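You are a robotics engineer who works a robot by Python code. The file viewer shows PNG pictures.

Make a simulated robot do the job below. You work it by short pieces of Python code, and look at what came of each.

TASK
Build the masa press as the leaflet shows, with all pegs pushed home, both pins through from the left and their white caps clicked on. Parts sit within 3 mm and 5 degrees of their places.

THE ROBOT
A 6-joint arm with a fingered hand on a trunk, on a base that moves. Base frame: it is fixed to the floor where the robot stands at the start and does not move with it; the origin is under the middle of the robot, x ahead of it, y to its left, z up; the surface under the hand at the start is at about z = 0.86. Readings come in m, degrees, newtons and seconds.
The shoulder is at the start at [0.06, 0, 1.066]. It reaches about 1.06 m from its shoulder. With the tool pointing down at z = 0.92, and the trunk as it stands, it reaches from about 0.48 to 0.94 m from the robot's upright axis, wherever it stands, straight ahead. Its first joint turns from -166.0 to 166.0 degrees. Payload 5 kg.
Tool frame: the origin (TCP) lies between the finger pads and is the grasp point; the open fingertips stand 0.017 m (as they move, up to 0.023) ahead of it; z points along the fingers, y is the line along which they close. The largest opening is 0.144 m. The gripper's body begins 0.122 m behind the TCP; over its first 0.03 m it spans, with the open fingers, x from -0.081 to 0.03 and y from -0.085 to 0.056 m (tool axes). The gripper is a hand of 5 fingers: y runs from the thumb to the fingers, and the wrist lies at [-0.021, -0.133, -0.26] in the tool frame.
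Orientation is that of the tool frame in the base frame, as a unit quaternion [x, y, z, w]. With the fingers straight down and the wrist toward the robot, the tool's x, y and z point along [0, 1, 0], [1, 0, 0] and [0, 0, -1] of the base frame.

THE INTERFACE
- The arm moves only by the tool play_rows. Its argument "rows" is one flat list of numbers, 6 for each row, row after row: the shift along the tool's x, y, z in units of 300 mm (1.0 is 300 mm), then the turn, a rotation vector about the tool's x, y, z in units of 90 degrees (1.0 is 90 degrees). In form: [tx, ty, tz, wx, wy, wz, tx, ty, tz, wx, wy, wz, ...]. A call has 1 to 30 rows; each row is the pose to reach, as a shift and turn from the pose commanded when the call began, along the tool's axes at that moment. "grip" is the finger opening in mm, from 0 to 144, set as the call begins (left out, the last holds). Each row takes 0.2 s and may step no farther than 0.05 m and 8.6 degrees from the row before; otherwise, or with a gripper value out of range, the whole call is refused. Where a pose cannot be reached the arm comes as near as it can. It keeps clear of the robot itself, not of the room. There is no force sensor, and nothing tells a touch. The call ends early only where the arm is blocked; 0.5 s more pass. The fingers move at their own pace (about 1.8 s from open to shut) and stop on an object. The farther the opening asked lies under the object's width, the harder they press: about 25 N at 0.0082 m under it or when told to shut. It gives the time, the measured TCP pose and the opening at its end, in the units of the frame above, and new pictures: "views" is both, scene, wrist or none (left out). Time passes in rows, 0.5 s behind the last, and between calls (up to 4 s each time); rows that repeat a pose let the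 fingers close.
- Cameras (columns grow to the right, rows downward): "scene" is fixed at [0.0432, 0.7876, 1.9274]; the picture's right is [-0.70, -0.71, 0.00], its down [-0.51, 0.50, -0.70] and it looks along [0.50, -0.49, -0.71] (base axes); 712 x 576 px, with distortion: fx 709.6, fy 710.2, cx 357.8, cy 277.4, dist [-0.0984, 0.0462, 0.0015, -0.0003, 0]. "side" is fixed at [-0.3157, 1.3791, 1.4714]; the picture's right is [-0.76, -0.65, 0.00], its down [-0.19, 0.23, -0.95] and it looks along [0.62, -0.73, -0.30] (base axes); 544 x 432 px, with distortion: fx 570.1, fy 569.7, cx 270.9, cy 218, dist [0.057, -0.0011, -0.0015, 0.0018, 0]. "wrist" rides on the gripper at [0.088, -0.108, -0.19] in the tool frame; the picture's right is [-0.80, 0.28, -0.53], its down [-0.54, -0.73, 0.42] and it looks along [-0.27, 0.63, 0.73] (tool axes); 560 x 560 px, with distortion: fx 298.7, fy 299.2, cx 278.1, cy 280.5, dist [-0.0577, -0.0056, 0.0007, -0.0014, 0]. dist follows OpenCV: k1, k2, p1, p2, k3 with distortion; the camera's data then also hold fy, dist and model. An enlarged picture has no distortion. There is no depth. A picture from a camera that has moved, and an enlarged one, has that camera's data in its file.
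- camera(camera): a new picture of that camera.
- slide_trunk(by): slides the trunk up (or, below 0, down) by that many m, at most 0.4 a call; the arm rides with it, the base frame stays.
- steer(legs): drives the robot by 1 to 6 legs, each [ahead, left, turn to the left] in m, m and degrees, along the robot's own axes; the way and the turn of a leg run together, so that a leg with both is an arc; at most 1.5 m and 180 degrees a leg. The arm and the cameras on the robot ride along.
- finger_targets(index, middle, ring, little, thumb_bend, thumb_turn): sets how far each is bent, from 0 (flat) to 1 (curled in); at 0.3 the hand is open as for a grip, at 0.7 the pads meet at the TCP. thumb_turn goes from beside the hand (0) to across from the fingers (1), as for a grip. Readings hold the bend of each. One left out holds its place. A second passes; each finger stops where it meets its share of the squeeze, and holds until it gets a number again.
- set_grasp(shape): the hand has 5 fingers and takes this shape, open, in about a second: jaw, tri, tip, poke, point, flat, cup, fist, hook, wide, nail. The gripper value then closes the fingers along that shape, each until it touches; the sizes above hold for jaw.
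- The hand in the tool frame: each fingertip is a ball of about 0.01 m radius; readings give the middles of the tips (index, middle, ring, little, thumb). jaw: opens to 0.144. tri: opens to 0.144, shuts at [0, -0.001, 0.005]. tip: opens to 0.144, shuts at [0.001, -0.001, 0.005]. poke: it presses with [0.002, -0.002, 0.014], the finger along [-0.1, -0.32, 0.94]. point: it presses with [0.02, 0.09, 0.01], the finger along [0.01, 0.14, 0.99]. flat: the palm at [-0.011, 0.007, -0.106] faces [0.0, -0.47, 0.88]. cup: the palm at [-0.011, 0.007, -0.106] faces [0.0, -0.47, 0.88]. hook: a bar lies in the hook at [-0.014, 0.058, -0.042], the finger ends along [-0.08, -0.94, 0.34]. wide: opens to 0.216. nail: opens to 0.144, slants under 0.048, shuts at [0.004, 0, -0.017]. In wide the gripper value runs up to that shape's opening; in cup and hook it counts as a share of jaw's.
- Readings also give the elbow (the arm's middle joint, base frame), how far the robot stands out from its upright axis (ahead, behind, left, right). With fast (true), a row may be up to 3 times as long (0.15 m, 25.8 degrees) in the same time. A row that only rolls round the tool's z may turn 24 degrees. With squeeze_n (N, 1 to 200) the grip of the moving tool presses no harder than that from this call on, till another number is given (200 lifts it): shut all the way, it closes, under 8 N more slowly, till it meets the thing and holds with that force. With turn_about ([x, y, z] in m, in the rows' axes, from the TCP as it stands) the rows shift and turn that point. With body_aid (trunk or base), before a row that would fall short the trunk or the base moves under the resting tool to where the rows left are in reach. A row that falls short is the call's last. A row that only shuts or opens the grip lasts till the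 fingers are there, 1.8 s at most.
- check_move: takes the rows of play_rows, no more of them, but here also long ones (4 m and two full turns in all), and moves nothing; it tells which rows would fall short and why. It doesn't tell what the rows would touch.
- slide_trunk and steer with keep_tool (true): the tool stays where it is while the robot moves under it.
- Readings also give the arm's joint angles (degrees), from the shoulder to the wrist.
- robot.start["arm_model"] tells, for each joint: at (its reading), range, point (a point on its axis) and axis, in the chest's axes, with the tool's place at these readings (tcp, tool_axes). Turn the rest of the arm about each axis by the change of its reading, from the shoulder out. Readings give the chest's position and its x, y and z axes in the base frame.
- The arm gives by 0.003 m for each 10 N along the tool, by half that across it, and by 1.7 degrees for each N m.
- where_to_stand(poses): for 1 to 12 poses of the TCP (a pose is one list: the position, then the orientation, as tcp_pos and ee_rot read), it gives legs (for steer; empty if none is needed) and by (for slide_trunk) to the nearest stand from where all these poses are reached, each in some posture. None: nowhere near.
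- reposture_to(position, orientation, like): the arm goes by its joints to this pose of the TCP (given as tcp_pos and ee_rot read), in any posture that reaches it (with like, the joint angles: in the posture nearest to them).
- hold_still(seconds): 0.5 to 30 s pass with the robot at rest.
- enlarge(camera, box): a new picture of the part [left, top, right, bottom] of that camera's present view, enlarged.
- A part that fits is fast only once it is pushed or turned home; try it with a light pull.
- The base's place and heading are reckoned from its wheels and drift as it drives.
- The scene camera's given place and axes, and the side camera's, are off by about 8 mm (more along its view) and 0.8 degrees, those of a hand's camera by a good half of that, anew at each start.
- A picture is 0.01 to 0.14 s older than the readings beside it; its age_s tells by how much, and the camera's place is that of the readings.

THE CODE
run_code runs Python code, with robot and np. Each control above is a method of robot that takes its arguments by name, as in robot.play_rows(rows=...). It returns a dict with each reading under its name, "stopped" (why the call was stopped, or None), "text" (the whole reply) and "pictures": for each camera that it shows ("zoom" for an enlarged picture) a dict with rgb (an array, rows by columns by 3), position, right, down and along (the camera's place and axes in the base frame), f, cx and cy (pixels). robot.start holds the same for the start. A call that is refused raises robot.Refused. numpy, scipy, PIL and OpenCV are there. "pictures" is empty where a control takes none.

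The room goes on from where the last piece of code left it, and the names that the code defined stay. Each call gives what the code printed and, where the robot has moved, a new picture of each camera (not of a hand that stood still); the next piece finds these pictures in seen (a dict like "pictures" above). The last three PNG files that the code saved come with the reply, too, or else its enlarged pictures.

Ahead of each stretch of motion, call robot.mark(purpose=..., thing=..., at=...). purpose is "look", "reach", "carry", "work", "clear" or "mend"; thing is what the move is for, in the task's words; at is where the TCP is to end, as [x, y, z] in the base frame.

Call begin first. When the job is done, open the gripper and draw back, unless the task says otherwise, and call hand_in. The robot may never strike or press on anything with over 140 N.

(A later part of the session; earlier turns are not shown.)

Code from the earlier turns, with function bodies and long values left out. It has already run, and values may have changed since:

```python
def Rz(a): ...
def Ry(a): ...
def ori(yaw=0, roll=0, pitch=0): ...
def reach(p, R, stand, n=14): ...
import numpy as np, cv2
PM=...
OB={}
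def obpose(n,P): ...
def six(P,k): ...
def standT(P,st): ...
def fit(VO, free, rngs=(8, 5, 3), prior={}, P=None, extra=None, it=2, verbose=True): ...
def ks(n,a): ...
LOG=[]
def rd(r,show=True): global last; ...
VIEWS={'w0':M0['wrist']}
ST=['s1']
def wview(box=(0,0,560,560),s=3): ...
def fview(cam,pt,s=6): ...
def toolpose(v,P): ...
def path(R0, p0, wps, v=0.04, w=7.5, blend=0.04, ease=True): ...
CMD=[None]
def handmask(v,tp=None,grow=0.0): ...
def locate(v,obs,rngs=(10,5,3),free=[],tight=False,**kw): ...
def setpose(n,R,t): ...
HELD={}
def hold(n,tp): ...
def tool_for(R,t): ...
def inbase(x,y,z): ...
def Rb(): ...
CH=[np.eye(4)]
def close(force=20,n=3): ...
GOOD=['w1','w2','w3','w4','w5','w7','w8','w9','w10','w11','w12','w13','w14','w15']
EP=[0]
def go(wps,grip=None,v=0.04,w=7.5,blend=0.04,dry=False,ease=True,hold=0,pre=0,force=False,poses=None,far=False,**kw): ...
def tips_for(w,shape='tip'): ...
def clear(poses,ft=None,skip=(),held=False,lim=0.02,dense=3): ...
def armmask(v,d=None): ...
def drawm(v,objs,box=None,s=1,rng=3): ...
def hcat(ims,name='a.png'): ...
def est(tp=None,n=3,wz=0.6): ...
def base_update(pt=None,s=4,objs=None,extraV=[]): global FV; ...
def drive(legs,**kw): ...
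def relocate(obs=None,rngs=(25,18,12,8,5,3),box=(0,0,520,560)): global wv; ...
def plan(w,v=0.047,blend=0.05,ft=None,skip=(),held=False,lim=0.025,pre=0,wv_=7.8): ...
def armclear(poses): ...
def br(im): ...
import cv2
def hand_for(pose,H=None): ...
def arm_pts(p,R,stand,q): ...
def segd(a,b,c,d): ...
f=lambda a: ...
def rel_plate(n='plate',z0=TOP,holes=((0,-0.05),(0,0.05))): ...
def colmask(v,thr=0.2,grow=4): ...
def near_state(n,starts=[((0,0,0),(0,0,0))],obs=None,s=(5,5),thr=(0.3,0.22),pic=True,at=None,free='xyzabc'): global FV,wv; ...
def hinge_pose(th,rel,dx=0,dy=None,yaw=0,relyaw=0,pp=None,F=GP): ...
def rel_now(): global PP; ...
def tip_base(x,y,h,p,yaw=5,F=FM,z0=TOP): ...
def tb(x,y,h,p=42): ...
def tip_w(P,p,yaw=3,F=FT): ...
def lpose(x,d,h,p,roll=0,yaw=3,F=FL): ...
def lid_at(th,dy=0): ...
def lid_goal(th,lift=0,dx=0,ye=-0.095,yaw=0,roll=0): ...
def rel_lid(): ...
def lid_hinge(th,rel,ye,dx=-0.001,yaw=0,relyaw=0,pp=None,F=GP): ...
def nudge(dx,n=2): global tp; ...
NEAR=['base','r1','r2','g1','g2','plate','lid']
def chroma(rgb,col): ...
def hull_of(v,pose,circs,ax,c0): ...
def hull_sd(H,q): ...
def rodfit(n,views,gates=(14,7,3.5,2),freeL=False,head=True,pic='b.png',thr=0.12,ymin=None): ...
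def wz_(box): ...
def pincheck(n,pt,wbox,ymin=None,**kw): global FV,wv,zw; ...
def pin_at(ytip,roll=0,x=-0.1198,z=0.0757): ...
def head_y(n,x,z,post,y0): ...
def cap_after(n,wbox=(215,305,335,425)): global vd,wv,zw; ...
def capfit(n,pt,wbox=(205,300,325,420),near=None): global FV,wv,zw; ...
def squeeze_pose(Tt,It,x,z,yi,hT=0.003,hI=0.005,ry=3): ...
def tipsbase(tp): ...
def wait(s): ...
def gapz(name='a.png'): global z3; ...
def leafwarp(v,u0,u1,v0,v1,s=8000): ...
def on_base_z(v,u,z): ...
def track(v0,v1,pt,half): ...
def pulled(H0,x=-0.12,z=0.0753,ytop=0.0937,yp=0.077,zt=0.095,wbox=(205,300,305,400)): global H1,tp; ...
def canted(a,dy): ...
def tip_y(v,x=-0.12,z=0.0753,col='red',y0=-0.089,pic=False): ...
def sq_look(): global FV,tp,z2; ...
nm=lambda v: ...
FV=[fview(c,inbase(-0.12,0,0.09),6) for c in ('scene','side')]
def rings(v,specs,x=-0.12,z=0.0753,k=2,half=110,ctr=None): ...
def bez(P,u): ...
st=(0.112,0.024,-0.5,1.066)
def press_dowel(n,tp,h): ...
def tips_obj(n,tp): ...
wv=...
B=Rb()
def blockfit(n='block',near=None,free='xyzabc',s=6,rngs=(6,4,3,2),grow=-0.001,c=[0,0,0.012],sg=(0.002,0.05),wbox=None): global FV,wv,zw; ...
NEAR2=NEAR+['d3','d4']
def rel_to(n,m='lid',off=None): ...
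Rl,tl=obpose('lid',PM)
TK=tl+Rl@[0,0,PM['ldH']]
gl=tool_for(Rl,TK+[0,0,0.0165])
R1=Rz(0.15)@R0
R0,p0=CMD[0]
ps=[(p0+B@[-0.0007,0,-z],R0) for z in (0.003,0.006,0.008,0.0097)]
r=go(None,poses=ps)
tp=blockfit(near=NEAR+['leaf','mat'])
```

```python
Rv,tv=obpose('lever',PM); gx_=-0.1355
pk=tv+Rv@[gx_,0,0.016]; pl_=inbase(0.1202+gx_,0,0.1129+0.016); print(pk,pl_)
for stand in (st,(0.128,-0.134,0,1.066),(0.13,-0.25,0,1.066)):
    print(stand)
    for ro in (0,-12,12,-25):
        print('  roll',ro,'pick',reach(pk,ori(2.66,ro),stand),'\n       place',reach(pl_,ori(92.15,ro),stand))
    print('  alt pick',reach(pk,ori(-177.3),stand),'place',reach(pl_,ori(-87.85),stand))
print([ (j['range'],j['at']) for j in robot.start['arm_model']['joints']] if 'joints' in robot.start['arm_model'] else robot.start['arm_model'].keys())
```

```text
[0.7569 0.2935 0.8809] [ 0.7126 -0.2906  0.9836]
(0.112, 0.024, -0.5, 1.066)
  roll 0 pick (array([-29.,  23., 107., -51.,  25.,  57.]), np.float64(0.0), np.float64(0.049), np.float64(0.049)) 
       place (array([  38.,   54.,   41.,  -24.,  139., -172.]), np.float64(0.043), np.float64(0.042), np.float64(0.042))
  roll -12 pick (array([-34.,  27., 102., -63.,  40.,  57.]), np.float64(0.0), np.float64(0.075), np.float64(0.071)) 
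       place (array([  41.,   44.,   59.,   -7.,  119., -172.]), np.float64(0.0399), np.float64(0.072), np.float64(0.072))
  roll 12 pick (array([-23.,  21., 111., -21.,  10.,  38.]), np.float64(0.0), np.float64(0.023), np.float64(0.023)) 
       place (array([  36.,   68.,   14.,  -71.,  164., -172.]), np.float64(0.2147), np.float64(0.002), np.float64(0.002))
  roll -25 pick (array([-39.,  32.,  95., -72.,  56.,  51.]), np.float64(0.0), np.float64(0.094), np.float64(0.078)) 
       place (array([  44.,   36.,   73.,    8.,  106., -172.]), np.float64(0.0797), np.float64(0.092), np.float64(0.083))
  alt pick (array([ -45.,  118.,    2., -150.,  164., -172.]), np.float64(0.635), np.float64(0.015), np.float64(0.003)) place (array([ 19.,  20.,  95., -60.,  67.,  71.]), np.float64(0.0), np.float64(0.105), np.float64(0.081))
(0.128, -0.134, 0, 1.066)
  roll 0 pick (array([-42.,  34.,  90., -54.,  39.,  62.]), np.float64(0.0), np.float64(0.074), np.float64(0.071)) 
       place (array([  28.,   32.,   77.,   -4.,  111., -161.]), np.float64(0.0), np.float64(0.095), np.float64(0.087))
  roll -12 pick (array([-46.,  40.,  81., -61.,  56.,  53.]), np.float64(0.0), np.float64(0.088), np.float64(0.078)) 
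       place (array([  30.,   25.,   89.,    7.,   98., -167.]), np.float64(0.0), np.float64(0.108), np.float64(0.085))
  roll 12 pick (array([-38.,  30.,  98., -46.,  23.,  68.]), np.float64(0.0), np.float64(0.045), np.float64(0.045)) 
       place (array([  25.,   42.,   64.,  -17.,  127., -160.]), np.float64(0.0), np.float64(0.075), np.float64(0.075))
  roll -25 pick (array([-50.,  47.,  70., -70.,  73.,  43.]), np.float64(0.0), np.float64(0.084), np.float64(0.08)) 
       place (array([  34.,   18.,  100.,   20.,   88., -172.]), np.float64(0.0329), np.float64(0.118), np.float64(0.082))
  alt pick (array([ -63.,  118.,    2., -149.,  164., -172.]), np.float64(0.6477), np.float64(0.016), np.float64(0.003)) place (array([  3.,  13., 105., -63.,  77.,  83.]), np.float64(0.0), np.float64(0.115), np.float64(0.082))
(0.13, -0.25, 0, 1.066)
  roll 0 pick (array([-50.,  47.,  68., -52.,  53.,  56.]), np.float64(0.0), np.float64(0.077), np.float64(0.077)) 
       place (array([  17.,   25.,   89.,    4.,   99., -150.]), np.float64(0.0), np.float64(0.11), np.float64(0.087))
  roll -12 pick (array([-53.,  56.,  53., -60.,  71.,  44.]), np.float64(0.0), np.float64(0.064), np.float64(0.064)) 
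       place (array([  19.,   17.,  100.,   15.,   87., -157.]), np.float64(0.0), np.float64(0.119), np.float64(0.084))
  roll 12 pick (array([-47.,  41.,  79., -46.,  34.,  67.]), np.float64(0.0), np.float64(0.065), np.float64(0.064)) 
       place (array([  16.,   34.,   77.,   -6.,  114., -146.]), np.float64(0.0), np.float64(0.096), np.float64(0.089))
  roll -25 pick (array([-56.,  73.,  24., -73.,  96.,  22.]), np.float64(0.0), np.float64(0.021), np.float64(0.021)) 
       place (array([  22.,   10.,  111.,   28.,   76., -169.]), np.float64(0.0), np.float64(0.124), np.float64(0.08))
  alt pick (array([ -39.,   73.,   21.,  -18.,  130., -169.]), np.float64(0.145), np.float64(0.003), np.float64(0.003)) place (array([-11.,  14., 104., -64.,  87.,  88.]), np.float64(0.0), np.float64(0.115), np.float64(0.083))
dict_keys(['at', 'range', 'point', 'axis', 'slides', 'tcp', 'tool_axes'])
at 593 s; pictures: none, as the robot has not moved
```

```python
for h in (0.85,0.95,1.17):
    stand=(0.112,0.024,-0.5,h); print(h,'pick',reach(pk,ori(2.66),stand)[:3],'place',reach(pl_,ori(92.15),stand)[:3],reach(pl_+[0,0,0.05],ori(92.15),stand)[:3])
Rins=B@Ry(6)@ori(0,-55); Rcap=B@ori(0,40)
f3=lambda r:(r[0].astype(int).tolist(),round(float(r[1]),3),float(r[2]))
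for stand in ((0.112,0.024,-0.5,1.066),(0.15,-0.10,0,1.066),(0.128,-0.134,0,1.066),(0.17,-0.134,0,1.066),(0.13,-0.18,0,1.066),(0.18,-0.18,0,1.066)):
    print(stand); print('  lever pick',f3(reach(pk,ori(2.66),stand)),'place',f3(reach(pl_,ori(92.15),stand)),f3(reach(pl_+[0,0,0.05],ori(92.15),stand)))
    print('  gpin pick',f3(reach(obpose('gpin',PM)[1],ori(-50,35),stand)),'ins',f3(reach(inbase(0.12,0.16,0.127),Rins,stand)),f3(reach(inbase(0.12,0.05,0.127),Rins,stand)))
    print('  cap pick',f3(reach(obpose('cap2',PM)[1],ori(24,-50),stand)),'set',f3(reach(inbase(0.12,-0.08,0.127),Rcap,stand)),'squeeze',f3(reach(inbase(0.12,0,0.127),ori(-88),stand)))
```

```text
0.85 pick (array([-29.,  11.,  91., -35.,  53.,  22.]), np.float64(0.0), np.float64(0.098)) place (array([  39.,   50.,   18.,  -29.,  153., -165.]), np.float64(0.1163), np.float64(0.003)) (array([  39.,   53.,    8.,  -25.,  164., -169.]), np.float64(0.1229), np.float64(0.011))
0.95 pick (array([-29.,  15., 101., -38.,  39.,  35.]), np.float64(0.0), np.float64(0.077)) place (array([  38.,   57.,   17.,  -63.,  164., -172.]), np.float64(0.2156), np.float64(0.004)) (array([  38.,   49.,   13.,  -88.,  164., -172.]), np.float64(0.3947), np.float64(0.001))
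1.17 pick (array([-29.,  34., 108., -81.,  18.,  92.]), np.float64(0.0), np.float64(0.032)) place (array([  38.,   57.,   50.,  -14.,  121., -172.]), np.float64(0.0112), np.float64(0.059)) (array([  38.,   55.,   47.,  -18.,  128., -172.]), np.float64(0.0221), np.float64(0.053))
(0.112, 0.024, -0.5, 1.066)
  lever pick ([-29, 23, 107, -51, 25, 57], 0.0, 0.049) place ([38, 54, 41, -24, 139, -172], 0.043, 0.042) ([38, 56, 31, -36, 155, -172], 0.089, 0.022)
  gpin pick ([-42, 4, 127, -85, 46, 147], 0.0, 0.08) ins ([-5, 26, 99, -93, 51, 24], 0.0, 0.086) ([6, 27, 98, -94, 40, 25], 0.0, 0.069)
  cap pick ([-31, 35, 101, -104, 50, 49], 0.0, 0.084) set ([46, 78, 9, 16, 110, -67], 0.036, 0.016) squeeze ([15, 42, 62, -61, 81, 62], 0.0, 0.074)
(0.15, -0.1, 0, 1.066)
  lever pick ([-41, 29, 99, -56, 36, 66], 0.0, 0.069) place ([31, 32, 78, -7, 113, -165], 0.0, 0.095) ([31, 30, 73, -11, 121, -167], 0.0, 0.088)
  gpin pick ([-56, 14, 115, -81, 60, 145], 0.0, 0.102) ins ([-19, 25, 101, -92, 64, 25], 0.0, 0.105) ([-7, 22, 106, -95, 52, 27], 0.0, 0.09)
  cap pick ([-43, 40, 91, -96, 61, 41], 0.0, 0.095) set ([41, 48, 63, 30, 87, -74], 0.0, 0.084) squeeze ([5, 31, 79, -63, 83, 74], 0.0, 0.093)
(0.128, -0.134, 0, 1.066)
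  lever pick ([-42, 34, 90, -54, 39, 62], 0.0, 0.074) place ([28, 32, 77, -4, 111, -161], 0.0, 0.095) ([28, 31, 73, -8, 118, -162], 0.0, 0.089)
  gpin pick ([-56, 19, 107, -79, 61, 142], 0.0, 0.102) ins ([-21, 29, 94, -90, 67, 22], 0.0, 0.105) ([-10, 26, 100, -93, 56, 25], 0.0, 0.094)
  cap pick ([-44, 46, 81, -93, 63, 35], 0.0, 0.091) set ([38, 47, 64, 32, 83, -71], 0.0, 0.085) squeeze ([2, 35, 74, -64, 87, 73], 0.0, 0.087)
(0.17, -0.134, 0, 1.066)
  lever pick ([-45, 30, 97, -57, 39, 68], 0.0, 0.074) place ([30, 26, 86, -4, 108, -163], 0.0, 0.105) ([30, 24, 82, -8, 116, -164], 0.0, 0.099)
  gpin pick ([-60, 16, 112, -80, 64, 145], 0.0, 0.107) ins ([-23, 24, 103, -91, 67, 25], 0.0, 0.11) ([-11, 20, 109, -95, 56, 28], 0.0, 0.097)
  cap pick ([-47, 42, 89, -94, 64, 39], 0.0, 0.098) set ([40, 41, 74, 33, 82, -76], 0.0, 0.097) squeeze ([2, 28, 85, -64, 83, 77], 0.0, 0.098)
(0.13, -0.18, 0, 1.066)
  lever pick ([-46, 39, 82, -53, 44, 60], 0.0, 0.079) place ([24, 29, 83, -1, 106, -157], 0.0, 0.102) ([24, 27, 78, -4, 113, -157], 0.0, 0.097)
  gpin pick ([-59, 25, 100, -78, 65, 140], 0.0, 0.103) ins ([-25, 32, 91, -89, 72, 20], 0.0, 0.105) ([-15, 27, 98, -92, 60, 24], 0.0, 0.1)
  cap pick ([-47, 51, 72, -90, 67, 30], 0.0, 0.087) set ([35, 42, 73, 36, 77, -71], 0.0, 0.095) squeeze ([-2, 34, 74, -65, 90, 75], 0.0, 0.087)
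(0.18, -0.18, 0, 1.066)
  lever pick ([-49, 34, 91, -57, 44, 68], 0.0, 0.08) place ([26, 22, 93, 0, 103, -159], 0.0, 0.113) ([26, 19, 89, -4, 111, -159], 0.0, 0.108)
  gpin pick ([-63, 21, 105, -79, 68, 143], 0.0, 0.108) ins ([-28, 25, 101, -90, 72, 24], 0.0, 0.113) ([-16, 20, 108, -94, 61, 28], 0.0, 0.104)
  cap pick ([-50, 46, 82, -92, 69, 35], 0.0, 0.095) set ([38, 35, 84, 37, 77, -76], 0.0, 0.106) squeeze ([-3, 26, 87, -64, 86, 80], 0.0, 0.1)
at 593 s; pictures: none, as the robot has not moved
```

```python
R0,p0=CMD[0]
robot.mark(purpose='work',thing='light block: press home',at=[float(x) for x in p0-[0,0,0.0025]])
r=go(None,poses=[(p0-[0,0,0.0025],R0),(p0-[0,0,0.0025],R0),(p0+[0,0,0.002],R0)])
HELD.clear(); R0,p0=CMD[0]
w=[(p0+[0,0,0.035],R0),(p0+[-0.02,0.03,0.085],ori(2,0,-4))]
ps=[(p0,R0)]*2+path(R0,p0,w,0.03,6,0.02); print(clear(ps[2:],ft=tips_for(0.132),lim=0.02))
robot.mark(purpose='clear',thing='light block',at=[float(x) for x in ps[-1][0]])
r=go(None,poses=ps,grip=134,squeeze_n=200)
r=rd(robot.set_grasp(shape='tri')); LOG[-1].update(chain=CH[0].copy(),st=ST[0],ep=EP[0]); print(r['fingertips'])
base_update()
wv=wview((0,0,520,560),2.1); tp=locate(wv,NEAR+['leaf','mat']); GOOD.append(wv['id'])
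FV=[fview(c,TK,6) for c in ('scene','side')]
for v in FV: v.update(rd=last); handmask(v,tp,grow=0.001); armmask(v)
fit([(v,['block']) for v in FV+[wv]],ks('block','xyzabc'),rngs=(4,3,2)); rel_to('block')
hcat([br(v['rgb']) for v in FV],'a.png')
```

```text
rows 3 end q [ 39.  21.  97.  27.  46. -78.] maxerr 0.0mm minsv 0.088 maxdq 1 elbow max 97 min 97
t 594.5 tcp [0.689, -0.3162, 0.9683] [0.711, 0.703, 0.005, -0.003] w 0.1183 q [38.6, 20.8, 0.0, 96.6, 26.9, 46.6, -78.6] chest [0.089, 0.0274, 1.0663]  
 meas-aim mm [0.3 1.1 1.1] deg [-0.14  0.    0.25] | meas-chain [-0.3  0.7  0.2] [0.01 0.08 0.07]
[(5.8, 'block', 'indextip', 0), (12.7, 'lid', 'indextip', 0), (19.4, 'g2', 'indextip', 0), (19.9, 'g1', 'indextip', 1)]
rows 7 end q [ 36.  13.  94.  11.  58. -67.] maxerr 0.0mm minsv 0.089 maxdq 5 elbow max 97 min 94
t 597.1 tcp [0.6703, -0.2861, 1.0538] [0.712, 0.701, -0.026, -0.025] w 0.1342 q [35.7, 13.0, 0.0, 93.4, 10.8, 57.9, -66.6] chest [0.089, 0.0275, 1.0663]  
 meas-aim mm [0.2 0.3 1.6] deg [-0.16  0.18 -0.07] | meas-chain [-0.3 -0.   0.7] [-0.02  0.26 -0.24]
t 598.0 tcp [0.6705, -0.2861, 1.0537] [0.711, 0.702, -0.024, -0.025] w 0.1329 q [35.7, 13.2, 0.0, 93.2, 10.7, 58.1, -66.6] chest [0.089, 0.0275, 1.0664]  
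[[0.0122, 0.0811, 0.0052], [-0.0129, 0.0727, 0.0056], [-0.0349, -0.0091, -0.0784], [-0.0516, -0.0119, -0.0878], [-0.0008, -0.0826, 0.0028]]
 view scene287 n 344 med|r| 0.44 out% 1
 view side287 n 344 med|r| 0.38 out% 4
 base moved mm [0. 0.] deg -0.01 now [ 0.7279 -0.29    0.8547] 2.14
w238 he_t [ 0.0871 -0.1083 -0.1897] he_R diff [-0.0259  0.1218  0.169 ]
 view w238 n 310 med|r| 0.47 out% 5
 vis-read mm [ 0.1 -1.8  1.1] deg [ 0.05 -0.   -0.19] sd [np.float64(0.06), np.float64(0.06), np.float64(0.11)]
 view scene287 n 51 med|r| 0.53 out% 0
 view side287 n 51 med|r| 0.34 out% 0
 view w238 n 40 med|r| 0.07 out% 0
  block in lid [-1.1 -0.4  0.4] deg [-0.31  0.01  0.82]
at 603 s; pictures: scene, wrist, side, a.png
```

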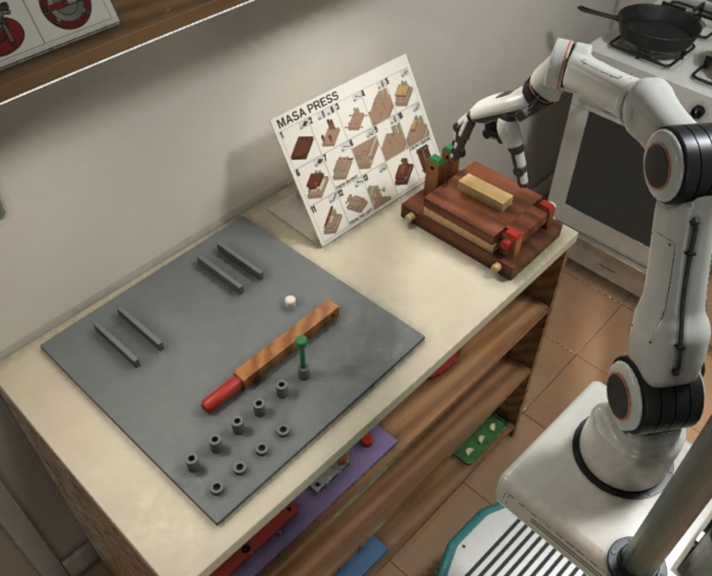

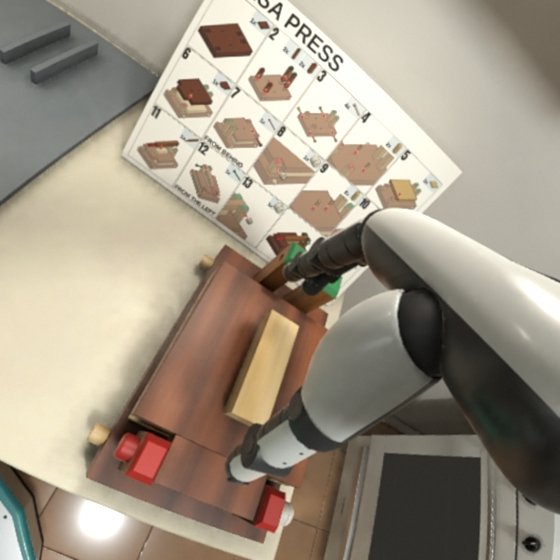

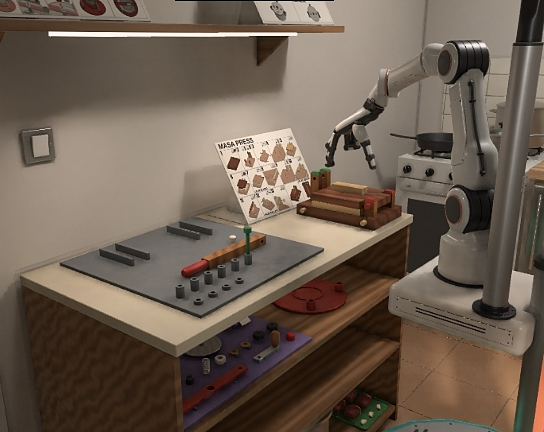

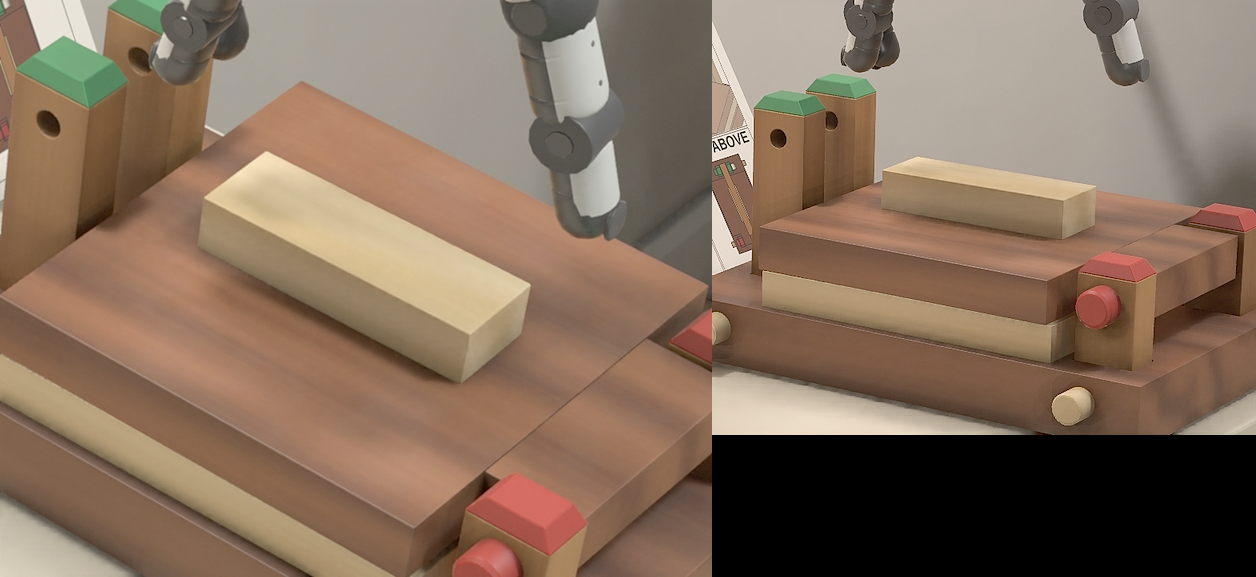

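```python
setpose('block',*obpose('block',PM))
def tri_tips(w):
    h=w/2+0.0105; return [[0.0105,h,0.006],[-0.0145,h,0.006],[-0.0349,-0.0091,-0.0784],[-0.0516,-0.0119,-0.0878],[0,-h,0.004]]
Rv,tv=obpose('lever',PM); yv=np.degrees(np.arctan2(Rv[1,0],Rv[0,0]))
Rs_,ts_=standT(PM,ST[0]); cpos=Rs_@np.array(last['chest position'])+ts_; cax=Rs_@np.array(last['chest axes'])[0]; print('true stand',cpos,np.degrees(np.arctan2(cax[1],cax[0])))
for ro in (0,-6):
  for gx_ in (-0.1355,-0.155,-0.165,-0.175,-0.185,-0.09,-0.08):
    Rg=ori(yv+90,ro); g=(tv+Rv@[gx_,0,0.016]-Rg@[-0.002,0,0.005],Rg)
    print(ro,gx_,[c for c in clear([(g[0]+[0,0,z],Rg) for z in (0.08,0.05,0.025,0)],ft=tri_tips(0.044),lim=0.03) if c[1] not in('table',)],f3(reach(inbase(0.1202+gx_,0,0.13),ori(92.15,ro),(0.165,-0.16,0,1.066))))
```

```text
true stand [0.113  0.0247 1.0614] -0.4818263115738902
0 -0.1355 [(-3.6, 'gpin', 'thumb', 3), (3.8, 'mat', 'indextip', 3), (7.5, 'lever', 'thumbtip', 3), (11.7, 'gs', 'thumbtip', 3)] ([27, 25, 88, -2, 106, -160], 0.0, 0.108)
0 -0.155 [(3.8, 'mat', 'indextip', 3), (7.3, 'gpin', 'thumb', 3), (7.5, 'lever', 'middletip', 3), (19.2, 'gs', 'thumbtip', 3), (21.6, 'rs', 'thumbtip', 3)] ([28, 22, 92, -2, 105, -161], 0.0, 0.111)
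0 -0.165 [(3.8, 'mat', 'indextip', 3), (7.5, 'lever', 'thumbtip', 3), (15.1, 'gpin', 'thumb', 3), (16.1, 'rs', 'thumbtip', 3), (25.7, 'gs', 'thumbtip', 3)] ([29, 21, 94, -2, 105, -162], 0.0, 0.113)
0 -0.175 [(3.8, 'mat', 'indextip', 3), (7.5, 'lever', 'indextip', 3), (12.6, 'rs', 'thumbtip', 3), (23.5, 'gpin', 'thumb', 3)] ([29, 20, 96, -2, 105, -162], 0.0, 0.115)
0 -0.185 [(3.8, 'mat', 'indextip', 3), (7.5, 'lever', 'thumbtip', 3), (11.5, 'rs', 'thumbtip', 3)] ([30, 18, 98, -2, 104, -163], 0.0, 0.116)
0 -0.09 [(3.8, 'mat', 'indextip', 3), (7.5, 'lever', 'thumbtip', 3), (17.4, 'gpin', 'thumb', 3), (28.3, 'gs', 'thumbtip', 3)] ([25, 32, 78, -2, 108, -158], 0.0, 0.097)
0 -0.08 [(3.8, 'mat', 'indextip', 3), (7.5, 'lever', 'thumbtip', 3), (25.8, 'gpin', 'thumb', 3)] ([25, 33, 76, -3, 109, -157], 0.0, 0.094)
-6 -0.1355 [(-0.7, 'gpin', 'thumb', 3), (2.5, 'mat', 'indextip', 3), (7.5, 'lever', 'indextip', 3), (11.9, 'gs', 'thumbtip', 3)] ([28, 21, 93, 4, 100, -163], 0.0, 0.113)
-6 -0.155 [(2.5, 'mat', 'indextip', 3), (7.5, 'lever', 'indextip', 3), (13.0, 'gpin', 'thumb', 3), (19.6, 'rs', 'thumbtip', 3), (20.2, 'gs', 'thumbtip', 3)] ([29, 19, 97, 3, 100, -164], 0.0, 0.116)
-6 -0.165 [(2.5, 'mat', 'indextip', 3), (7.5, 'lever', 'middletip', 3), (14.5, 'rs', 'thumbtip', 3), (21.6, 'gpin', 'thumb', 3), (27.0, 'gs', 'thumbtip', 3)] ([30, 17, 99, 3, 99, -165], 0.0, 0.118)
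-6 -0.175 [(2.5, 'mat', 'indextip', 3), (7.5, 'lever', 'indextip', 3), (11.6, 'rs', 'thumbtip', 3)] ([31, 16, 100, 3, 99, -166], 0.0, 0.119)
-6 -0.185 [(2.5, 'mat', 'indextip', 3), (7.5, 'lever', 'indextip', 3), (11.2, 'rs', 'thumbtip', 3)] ([31, 15, 102, 3, 99, -166], 0.0, 0.12)
-6 -0.09 [(2.5, 'mat', 'indextip', 3), (7.5, 'lever', 'indextip', 3), (9.7, 'gpin', 'thumb', 3), (26.0, 'gs', 'thumbtip', 3)] ([26, 28, 84, 3, 102, -161], 0.0, 0.104)
-6 -0.08 [(2.5, 'mat', 'indextip', 3), (7.5, 'lever', 'indextip', 3), (17.4, 'gpin', 'thumb', 3)] ([26, 29, 82, 3, 102, -160], 0.0, 0.102)
at 603 s; pictures: none, as the robot has not moved
```

```python
CMD[0]=est(tp); R0,p0=CMD[0]
gx_=-0.165; Rg=ori(yv+90); gv=(tv+Rv@[gx_,0,0.016]-Rg@[-0.002,0,0.005],Rg)
w=[(np.array([0.73,0.02,1.07]),ori(2,0,-14)),(gv[0]+[0.003,0.0,0.16],ori(2.6,0,-6)),(gv[0]+[0.002,0.002,0.09],Rg),(gv[0]+[0,0,0.035],Rg)]
ps=plan(w,ft=tri_tips(0.044),blend=0.04); print(clear(ps[:6],lim=0.025),armclear(ps))
```

```text
est-vis mm [-0.   0.4 -0.4] deg [-0.05 -0.02  0.06]
n 17 maxstep 46.0 3.0 | rows 17 end q [-32.  21. 103. -46.  32.  50.] maxerr 0.0mm minsv 0.064 maxdq 11 elbow max 103 min 89
  [(17.3, 'lever', 'middletip', 16), (17.6, 'gpin', 'thumb', 16)]
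[] {}
at 603 s; pictures: none, as the robot has not moved
```

```python
robot.mark(purpose='reach',thing='lever',at=[float(x) for x in gv[0]])
r=go(None,poses=ps,grip=44,squeeze_n=200); print(r['fingertips'])
wv=wview((0,0,520,560),2.1); tp=locate(wv,[k for k in OB if k!='table']); GOOD.append(wv['id'])
def tips_obj(n,tp,I=(0,1,4)):
    R,t=obpose(n,PM); a=[R.T@(tp[1]+tp[0]@np.array(last['fingertips'][i])-t) for i in I]; print(' tips in',n,[(x*1000).round(1).tolist() for x in a]); return a
tips_obj('lever',tp)
FV=[fview(c,gv[0]+[-0.02,0,0.03],4) for c in ('scene','side')]
for v in FV: v.update(rd=last); handmask(v,tp,grow=0.001); armmask(v)
o=six(PM,'lever').copy(); fit([(v,['lever']) for v in FV+[wv]],ks('lever','xyc'),rngs=(4,3,2)); print(six(PM,'lever')-o)
hcat([br(drawm(v,['lever','gpin'])) for v in FV],'a.png')
```

```text
rows 17 end q [-32.  21. 103. -46.  32.  50.] maxerr 0.0mm minsv 0.064 maxdq 11 elbow max 103 min 89
t 607.6 tcp [0.7468, 0.294, 0.9257] [0.708, 0.706, 0.0, 0.0] w 0.0433 q [-31.4, 21.1, 0.0, 102.7, -46.0, 32.1, 49.5] chest [0.0893, 0.0294, 1.0657]  
 meas-aim mm [ 1.3 -1.9 -1.1] deg [-0.05  0.06 -0.  ] | meas-chain [ 1.3 -3.3  0.1] [ 0.12  0.13 -0.18]
[[0.0123, 0.0322, 0.0059], [-0.0123, 0.0322, 0.0065], [-0.0349, -0.0091, -0.0784], [-0.0505, -0.0118, -0.087], [0.0002, -0.0342, 0.0032]]
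w239 he_t [ 0.0868 -0.1093 -0.1891] he_R diff [-0.043   0.129  -0.0156]
 view w239 n 300 med|r| 0.61 out% 8
 vis-read mm [3.  0.4 1.8] deg [-0.08 -0.04 -0.17] sd [np.float64(0.02), np.float64(0.03), np.float64(0.05)]
 tips in lever [[-177.5, 36.5, 50.8], [-152.9, 36.5, 50.2], [-165.7, -29.9, 53.5]]
 view scene288 n 65 med|r| 0.35 out% 0
 view side288 n 84 med|r| 0.4 out% 0
 view w239 n 71 med|r| 0.19 out% 0
[ 0.0001 -0.0001  0.      0.      0.      0.0006]
at 608 s; pictures: scene, wrist, side, a.png
```

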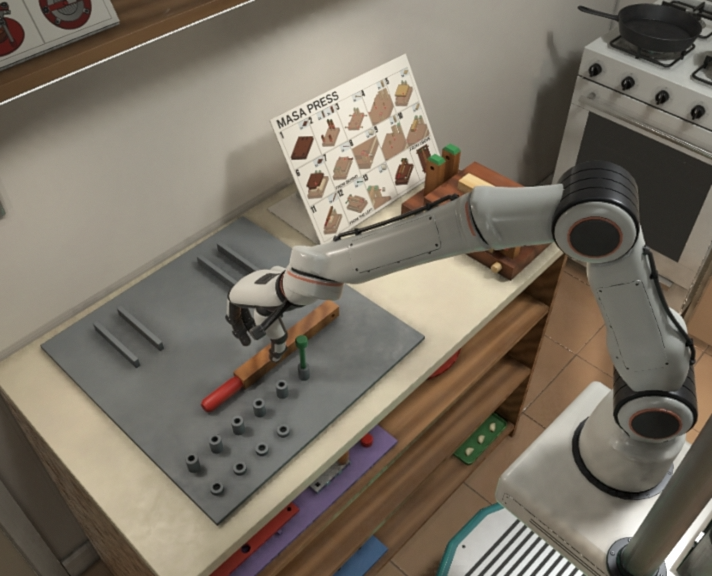

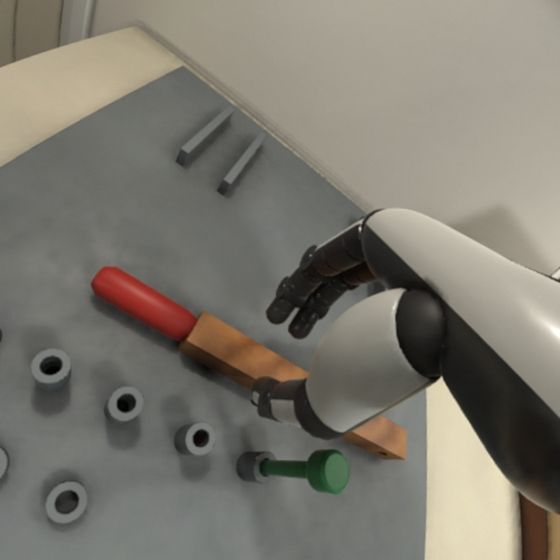

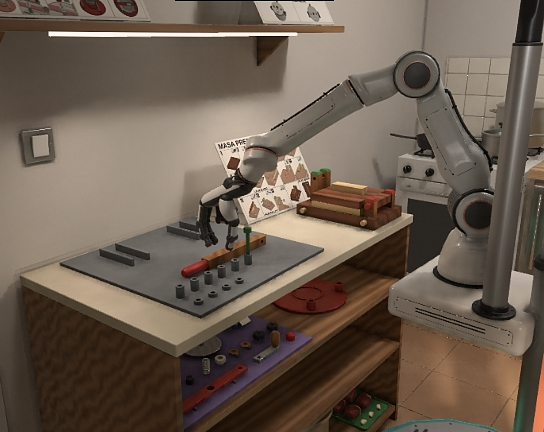

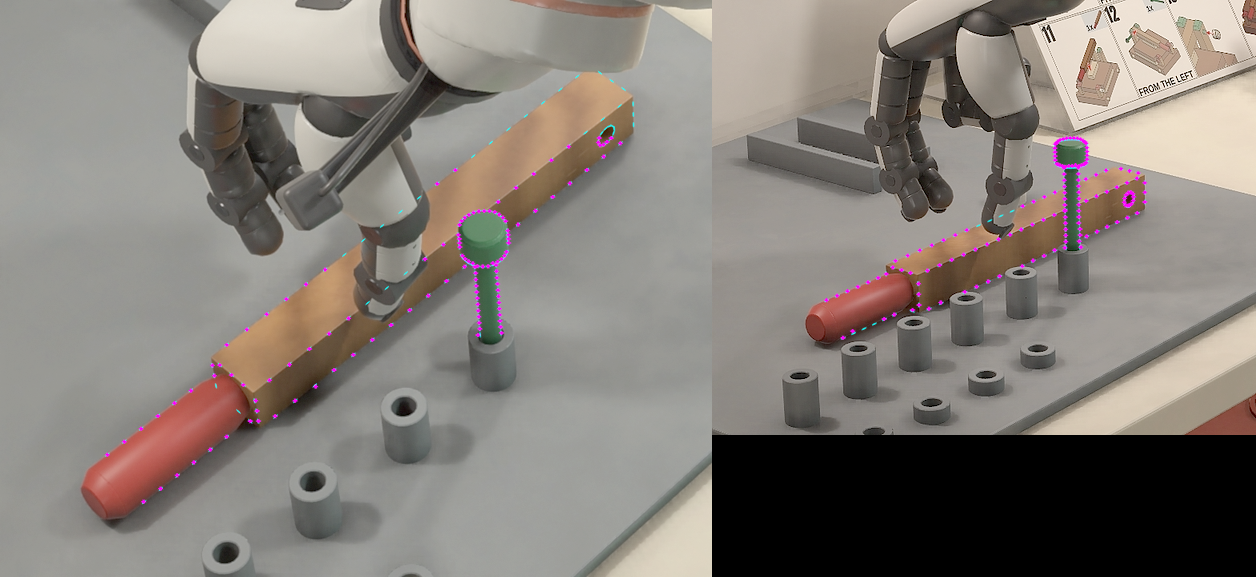

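```python
CMD[0]=est(tp); R0,p0=CMD[0]; Rv,tv=obpose('lever',PM)
gv=(tv+Rv@[gx_,0,0.0155]-Rg@[0,-0.001,0.005],Rg)
ps=path(R0,p0,[(gv[0]+[0,0,0.024],Rg),gv],0.012,5,0.004); print(clear(ps,lim=0.02))
r=go(None,poses=ps)
wv=wview((0,0,520,560),2.1); tp=locate(wv,[k for k in OB if k!='table']); GOOD.append(wv['id']); a_=tips_obj('lever',tp)
if abs(a_[0][1]+a_[2][1])<0.005 and 0.0115<a_[0][2]<0.018:
    r=close(22,3); print(r['fingertips'])
    wv=wview((0,0,520,560),2.1); tp=locate(wv,[k for k in OB if k not in('table','lever')]); GOOD.append(wv['id'])
    FV=[fview(c,gv[0]+[0,0,0.01],3) for c in ('scene','side')]
    for v in FV: v.update(rd=last); handmask(v,tp,grow=0.001); armmask(v)
    o=six(PM,'lever').copy(); fit([(v,['lever']) for v in FV+[wv]],ks('lever','xyc'),rngs=(5,3,2)); print(six(PM,'lever')-o); tips_obj('lever',tp); hold('lever',tp)
    hcat([br(drawm(v,['lever','gpin'])) for v in FV],'a.png')
```

```text
est-vis mm [-1.   0.7 -0.4] deg [-0.01 -0.02  0.08]
[(2.8, 'mat', 'middletip', 4), (8.2, 'lever', 'middletip', 2), (13.0, 'table', 'middletip', 4), (13.8, 'gpin', 'thumb', 4), (16.9, 'rs', 'thumbtip', 4)]
rows 5 end q [-31.  24. 104. -51.  28.  57.] maxerr 0.0mm minsv 0.056 maxdq 2 elbow max 104 min 103
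t 609.1 tcp [0.7437, 0.2949, 0.8912] [0.708, 0.706, 0.0, 0.0] w 0.0433 q [-31.6, 23.7, 0.0, 104.5, -51.1, 28.4, 57.4] chest [0.0893, 0.0295, 1.0657]  
 meas-aim mm [-2.9  0.8 -0.1] deg [-0.05  0.06 -0.  ] | meas-chain [ 0.  -1.3  1.3] [-0.02  0.12 -0.26]
w240 he_t [ 0.0872 -0.1074 -0.1889] he_R diff [0.0611 0.0726 0.0067]
 view w240 n 288 med|r| 0.57 out% 10
 vis-read mm [3.5 0.4 0.7] deg [-0.07 -0.03 -0.14] sd [np.float64(0.02), np.float64(0.03), np.float64(0.04)]
 tips in lever [[-178.4, 33.9, 15.1], [-153.8, 33.8, 14.6], [-166.5, -32.5, 17.9]]
rows 3 end q [-31.  24. 104. -51.  28.  57.] maxerr 0.0mm minsv 0.056 maxdq 1 elbow max 104 min 104
t 611.0 tcp [0.7438, 0.2955, 0.8883] [0.707, 0.707, -0.001, 0.001] w 0.0249 q [-31.6, 23.8, 0.0, 104.4, -51.2, 28.3, 57.5] chest [0.0894, 0.0295, 1.0656]  
 meas-aim mm [-2.8  1.4 -3. ] deg [-0.21  0.05  0.16] | meas-chain [ 0.  -0.7 -1.6] [-0.17  0.1  -0.08]
 tips [0.0119, 0.0216, 0.0055] [-0.0001, -0.0242, 0.0051]
[[0.0119, 0.0216, 0.0055], [-0.0121, 0.0224, 0.0045], [-0.0347, -0.01, -0.0895], [-0.0521, -0.0087, -0.0969], [-0.0001, -0.0242, 0.0051]]
w241 he_t [ 0.0868 -0.1072 -0.1903] he_R diff [-0.0301  0.2911  0.0974]
 view w241 n 75 med|r| 1.0 out% 17
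 vis-read mm [-1.1  0.6  2.9] deg [-0.13 -0.39 -0.43] sd [np.float64(0.06), np.float64(0.06), np.float64(0.07)]
 view scene290 n 30 med|r| 0.22 out% 0
 view side290 n 65 med|r| 0.26 out% 0
 view w241 n 17 med|r| 0.5 out% 6
[ 0.0005 -0.      0.      0.      0.     -0.0082]
 tips in lever [[-179.2, 17.0, 14.9], [-155.2, 17.8, 16.1], [-167.0, -28.8, 15.1]]
held lever t [-0.1671  0.004   0.0214] axes [[-1.0, -0.003, 0.006], [-0.003, 1.0, 0.006], [-0.006, 0.006, -1.0]]
at 611 s; pictures: scene, wrist, side, a.png
```

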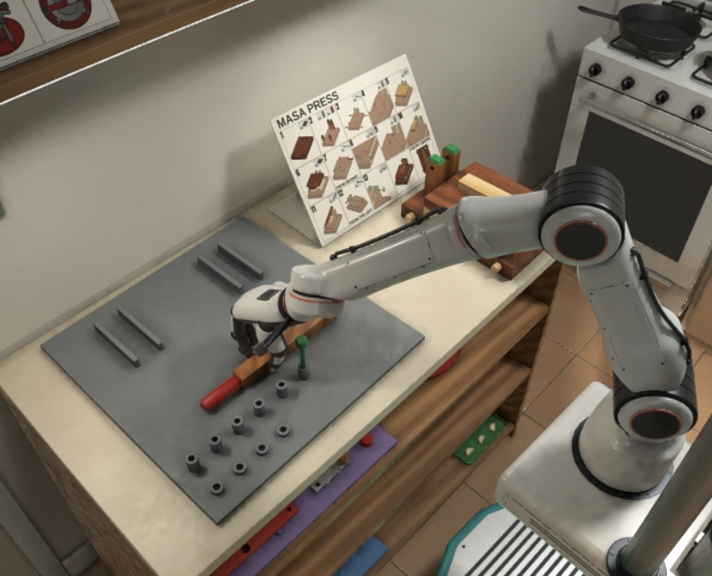

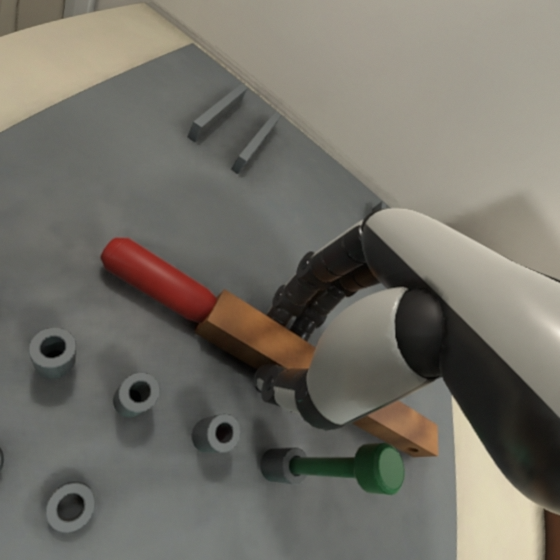

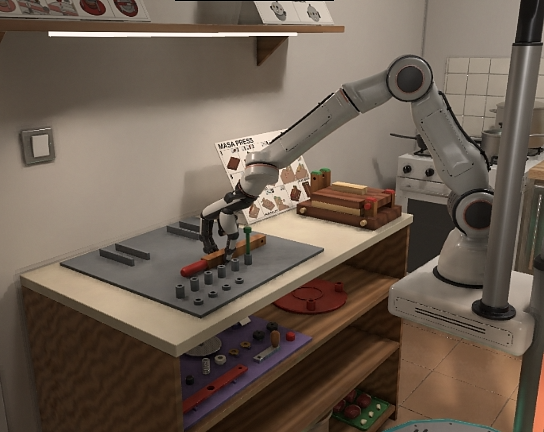

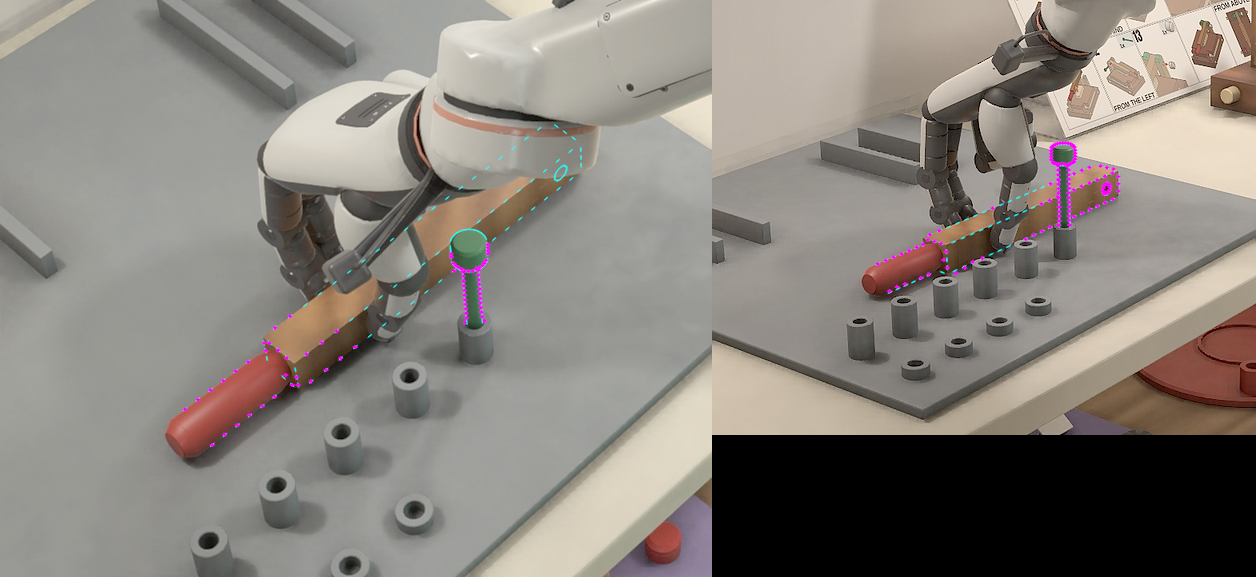

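```python
GOOD.remove(wv['id']); tp=toolpose(VIEWS['w240'],PM); hold('lever',tp); CMD[0]=est(tp); R0,p0=CMD[0]
B=Rb(); TV=inbase(0.1202,0,0.1268-0.01395)
robot.mark(purpose='carry',thing='lever',at=[float(x) for x in tool_for(B,TV)[0]])
ps=[(p0+[0.0,0.0,dz],R0) for dz in (0.004,0.012,0.026,0.046,0.062,0.07)]
print(clear(ps,held=True,lim=0.02,skip=('mat','table')))
r=go(None,poses=ps); print(r['fingertips'])
tp=blockfit('lever',s=3,c=[-0.145,0,0.014],rngs=(10,6,4,3,2))
R,t=obpose('lever',PM); print('lever axes',R.round(3))
```

```text
held lever t [-0.1662 -0.0007  0.0214] axes [[-1.0, -0.005, 0.002], [-0.005, 1.0, -0.0], [-0.002, -0.0, -1.0]]
 est-vis mm [-0.5 -0.4 -0.4] deg [ 0.05 -0.01  0.08]
[(15.7, 'gpin', 'thumb', 0)]
rows 6 end q [-31.  19. 101. -43.  36.  43.] maxerr 0.0mm minsv 0.057 maxdq 4 elbow max 104 min 101
t 612.6 tcp [0.7429, 0.2951, 0.9602] [0.708, 0.706, 0.0, 0.0] w 0.0248 q [-31.8, 18.2, 0.0, 101.5, -43.1, 36.2, 44.1] chest [0.0894, 0.0295, 1.0656]  
 meas-aim mm [-3.8  0.2 -1.3] deg [0.02 0.05 0.06] | meas-chain [-0.8 -1.   0.3] [ 0.    0.11 -0.23]
[[0.0119, 0.0216, 0.0055], [-0.0124, 0.0221, 0.0058], [-0.036, -0.0061, -0.0932], [-0.0521, -0.0078, -0.1003], [-0.0001, -0.0242, 0.0051]]
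w242 he_t [ 0.0878 -0.1077 -0.1889] he_R diff [-0.097   0.1517  0.0424]
 view w242 n 250 med|r| 0.58 out% 8
 vis-read mm [2.6 0.8 1.8] deg [ 0.02  0.01 -0.19] sd [np.float64(0.03), np.float64(0.04), np.float64(0.07)]
 view w242 n 69 med|r| 0.27 out% 0
 view scene291 n 45 med|r| 0.29 out% 2
 view side291 n 77 med|r| 0.29 out% 0
 moved in hand mm [-0.8 -1.  -4.2] deg [-0.13  1.83 -0.14] sd [0.09, 0.09, 0.11, 0.04, 0.19, 0.03]
 tips in lever [[-178.0, 21.9, 14.2], [-153.7, 22.6, 14.7], [-165.7, -23.8, 14.9]]
held lever t [-0.1654 -0.0017  0.0256] axes [[-0.999, -0.008, 0.034], [-0.008, 1.0, 0.002], [-0.034, 0.002, -0.999]]
lever axes [[ 0.035  0.999  0.004]
 [-0.999  0.035 -0.033]
 [-0.033 -0.003  0.999]]
at 613 s; pictures: scene, wrist, side, a.png
```

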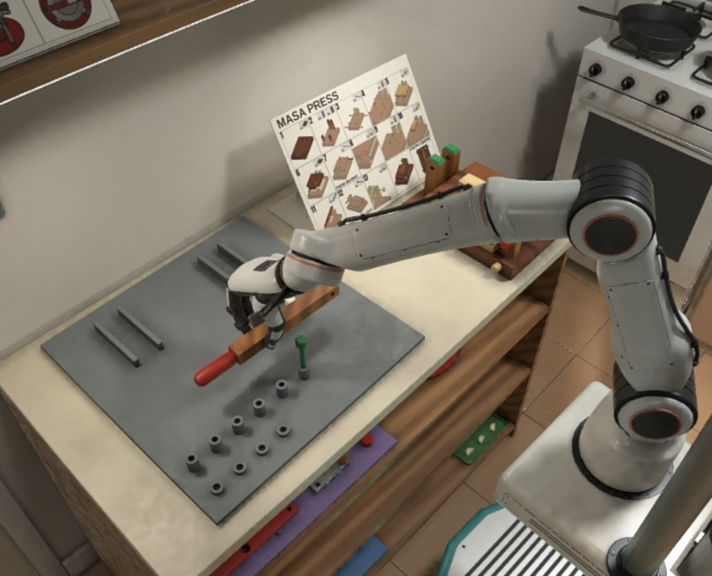

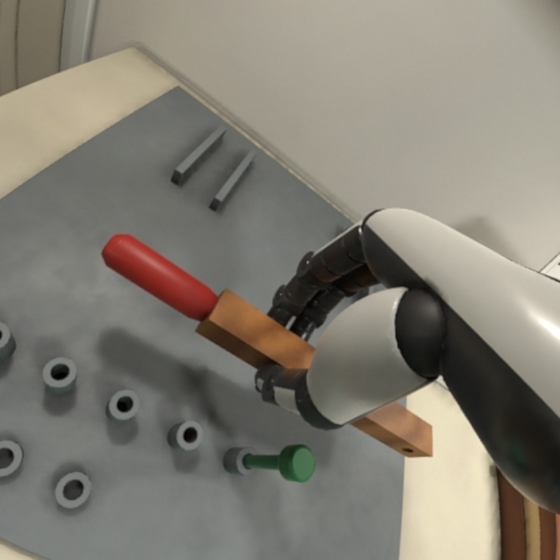

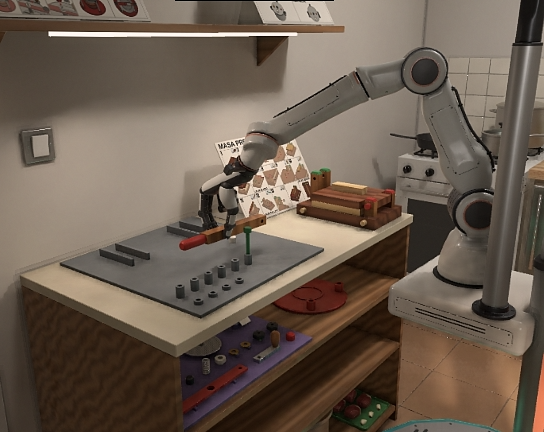

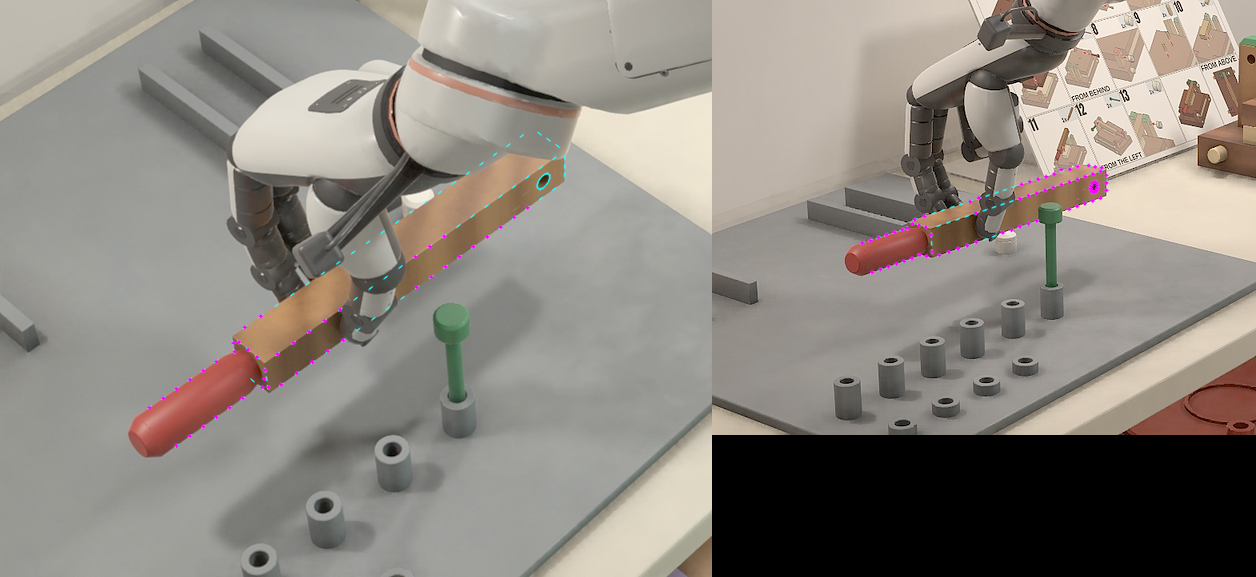

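```python
CMD[0]=est(tp); R0,p0=CMD[0]
w=[(p0+[0,-0.005,0.05],R0),(p0+[-0.015,-0.04,0.10],ori(8,0,-3))]
ps=plan(w,v=0.035,held=True,blend=0.03,wv_=5)
R1,p1=ps[-1][1],ps[-1][0]
print(clear([(p1+np.array([0.028,-0.195,0])*u,R1) for u in np.linspace(0,1,8)],held=True,lim=0.06))
r=go(None,poses=ps)
r=drive([[0.028,-0.195,0]]); print(r['fingertips'],r['width'])
tp=relocate()
Rs_,ts_=standT(PM,ST[0]); cpos=Rs_@np.array(last['chest position'])+ts_; cax=Rs_@np.array(last['chest axes'])[0]; print('true stand',cpos,np.degrees(np.arctan2(cax[1],cax[0])))
hcat([br(cv2.resize(drawm(wv,[k for k in OB]),None,fx=0.7,fy=0.7))],'b.png')
```

```text
est-vis mm [-0.4  0.1 -0.5] deg [-0.   -0.03  0.1 ]
n 5 maxstep 31.0 2.6 | rows 5 end q [-27.  10.  97. -28.  48.  14.] maxerr 0.0mm minsv 0.075 maxdq 9 elbow max 100 min 97
  []
[]
rows 5 end q [-27.  10.  97. -28.  48.  14.] maxerr 0.0mm minsv 0.075 maxdq 9 elbow max 100 min 97
t 614.1 tcp [0.7252, 0.2555, 1.0601] [0.672, 0.74, -0.019, -0.016] w 0.0248 q [-26.5, 9.3, 0.0, 97.6, -27.5, 47.8, 13.6] chest [0.0893, 0.0293, 1.0656]  
 meas-aim mm [-2.8 -1.2 -1.4] deg [-0.13 -0.11  0.33] | meas-chain [-1.5 -1.3  0. ] [-0.13 -0.04  0.02]
t 615.8 tcp [0.7435, 0.0552, 1.0592] [0.675, 0.737, -0.019, -0.016] w 0.0248 q [-26.6, 9.3, 0.0, 97.5, -27.5, 47.9, 13.7] chest [0.1043, -0.1678, 1.0664]  
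[0.1036, -0.1695, -3.8]
[[0.0119, 0.0216, 0.0055], [-0.0128, 0.022, 0.0061], [-0.036, -0.0061, -0.0932], [-0.0521, -0.0078, -0.1003], [-0.0001, -0.0242, 0.0051]] 0.0248
w243 he_t [ 0.0865 -0.1082 -0.1906] he_R diff [0.011  0.2447 0.0118]
 view w243 n 310 med|r| 0.34 out% 5
 vis-read mm [1.1 1.4 2. ] deg [0.19 0.11 0.2 ]
he [ 5.4 -3.1 -5.5] [-0.44  0.63 -0.4 ] rms mm [0.71 0.88 0.66] deg [0.1  0.1  0.09]
s7 [25.2 -1.8 -4.2] [-0.    0.02  2.66]
s8 [25.3 -3.1 -3.9] [0.01 0.01 3.01]
true stand [ 0.1398 -0.1705  1.0625] -0.712239533114242
at 616 s; pictures: scene, wrist, side, b.png
```

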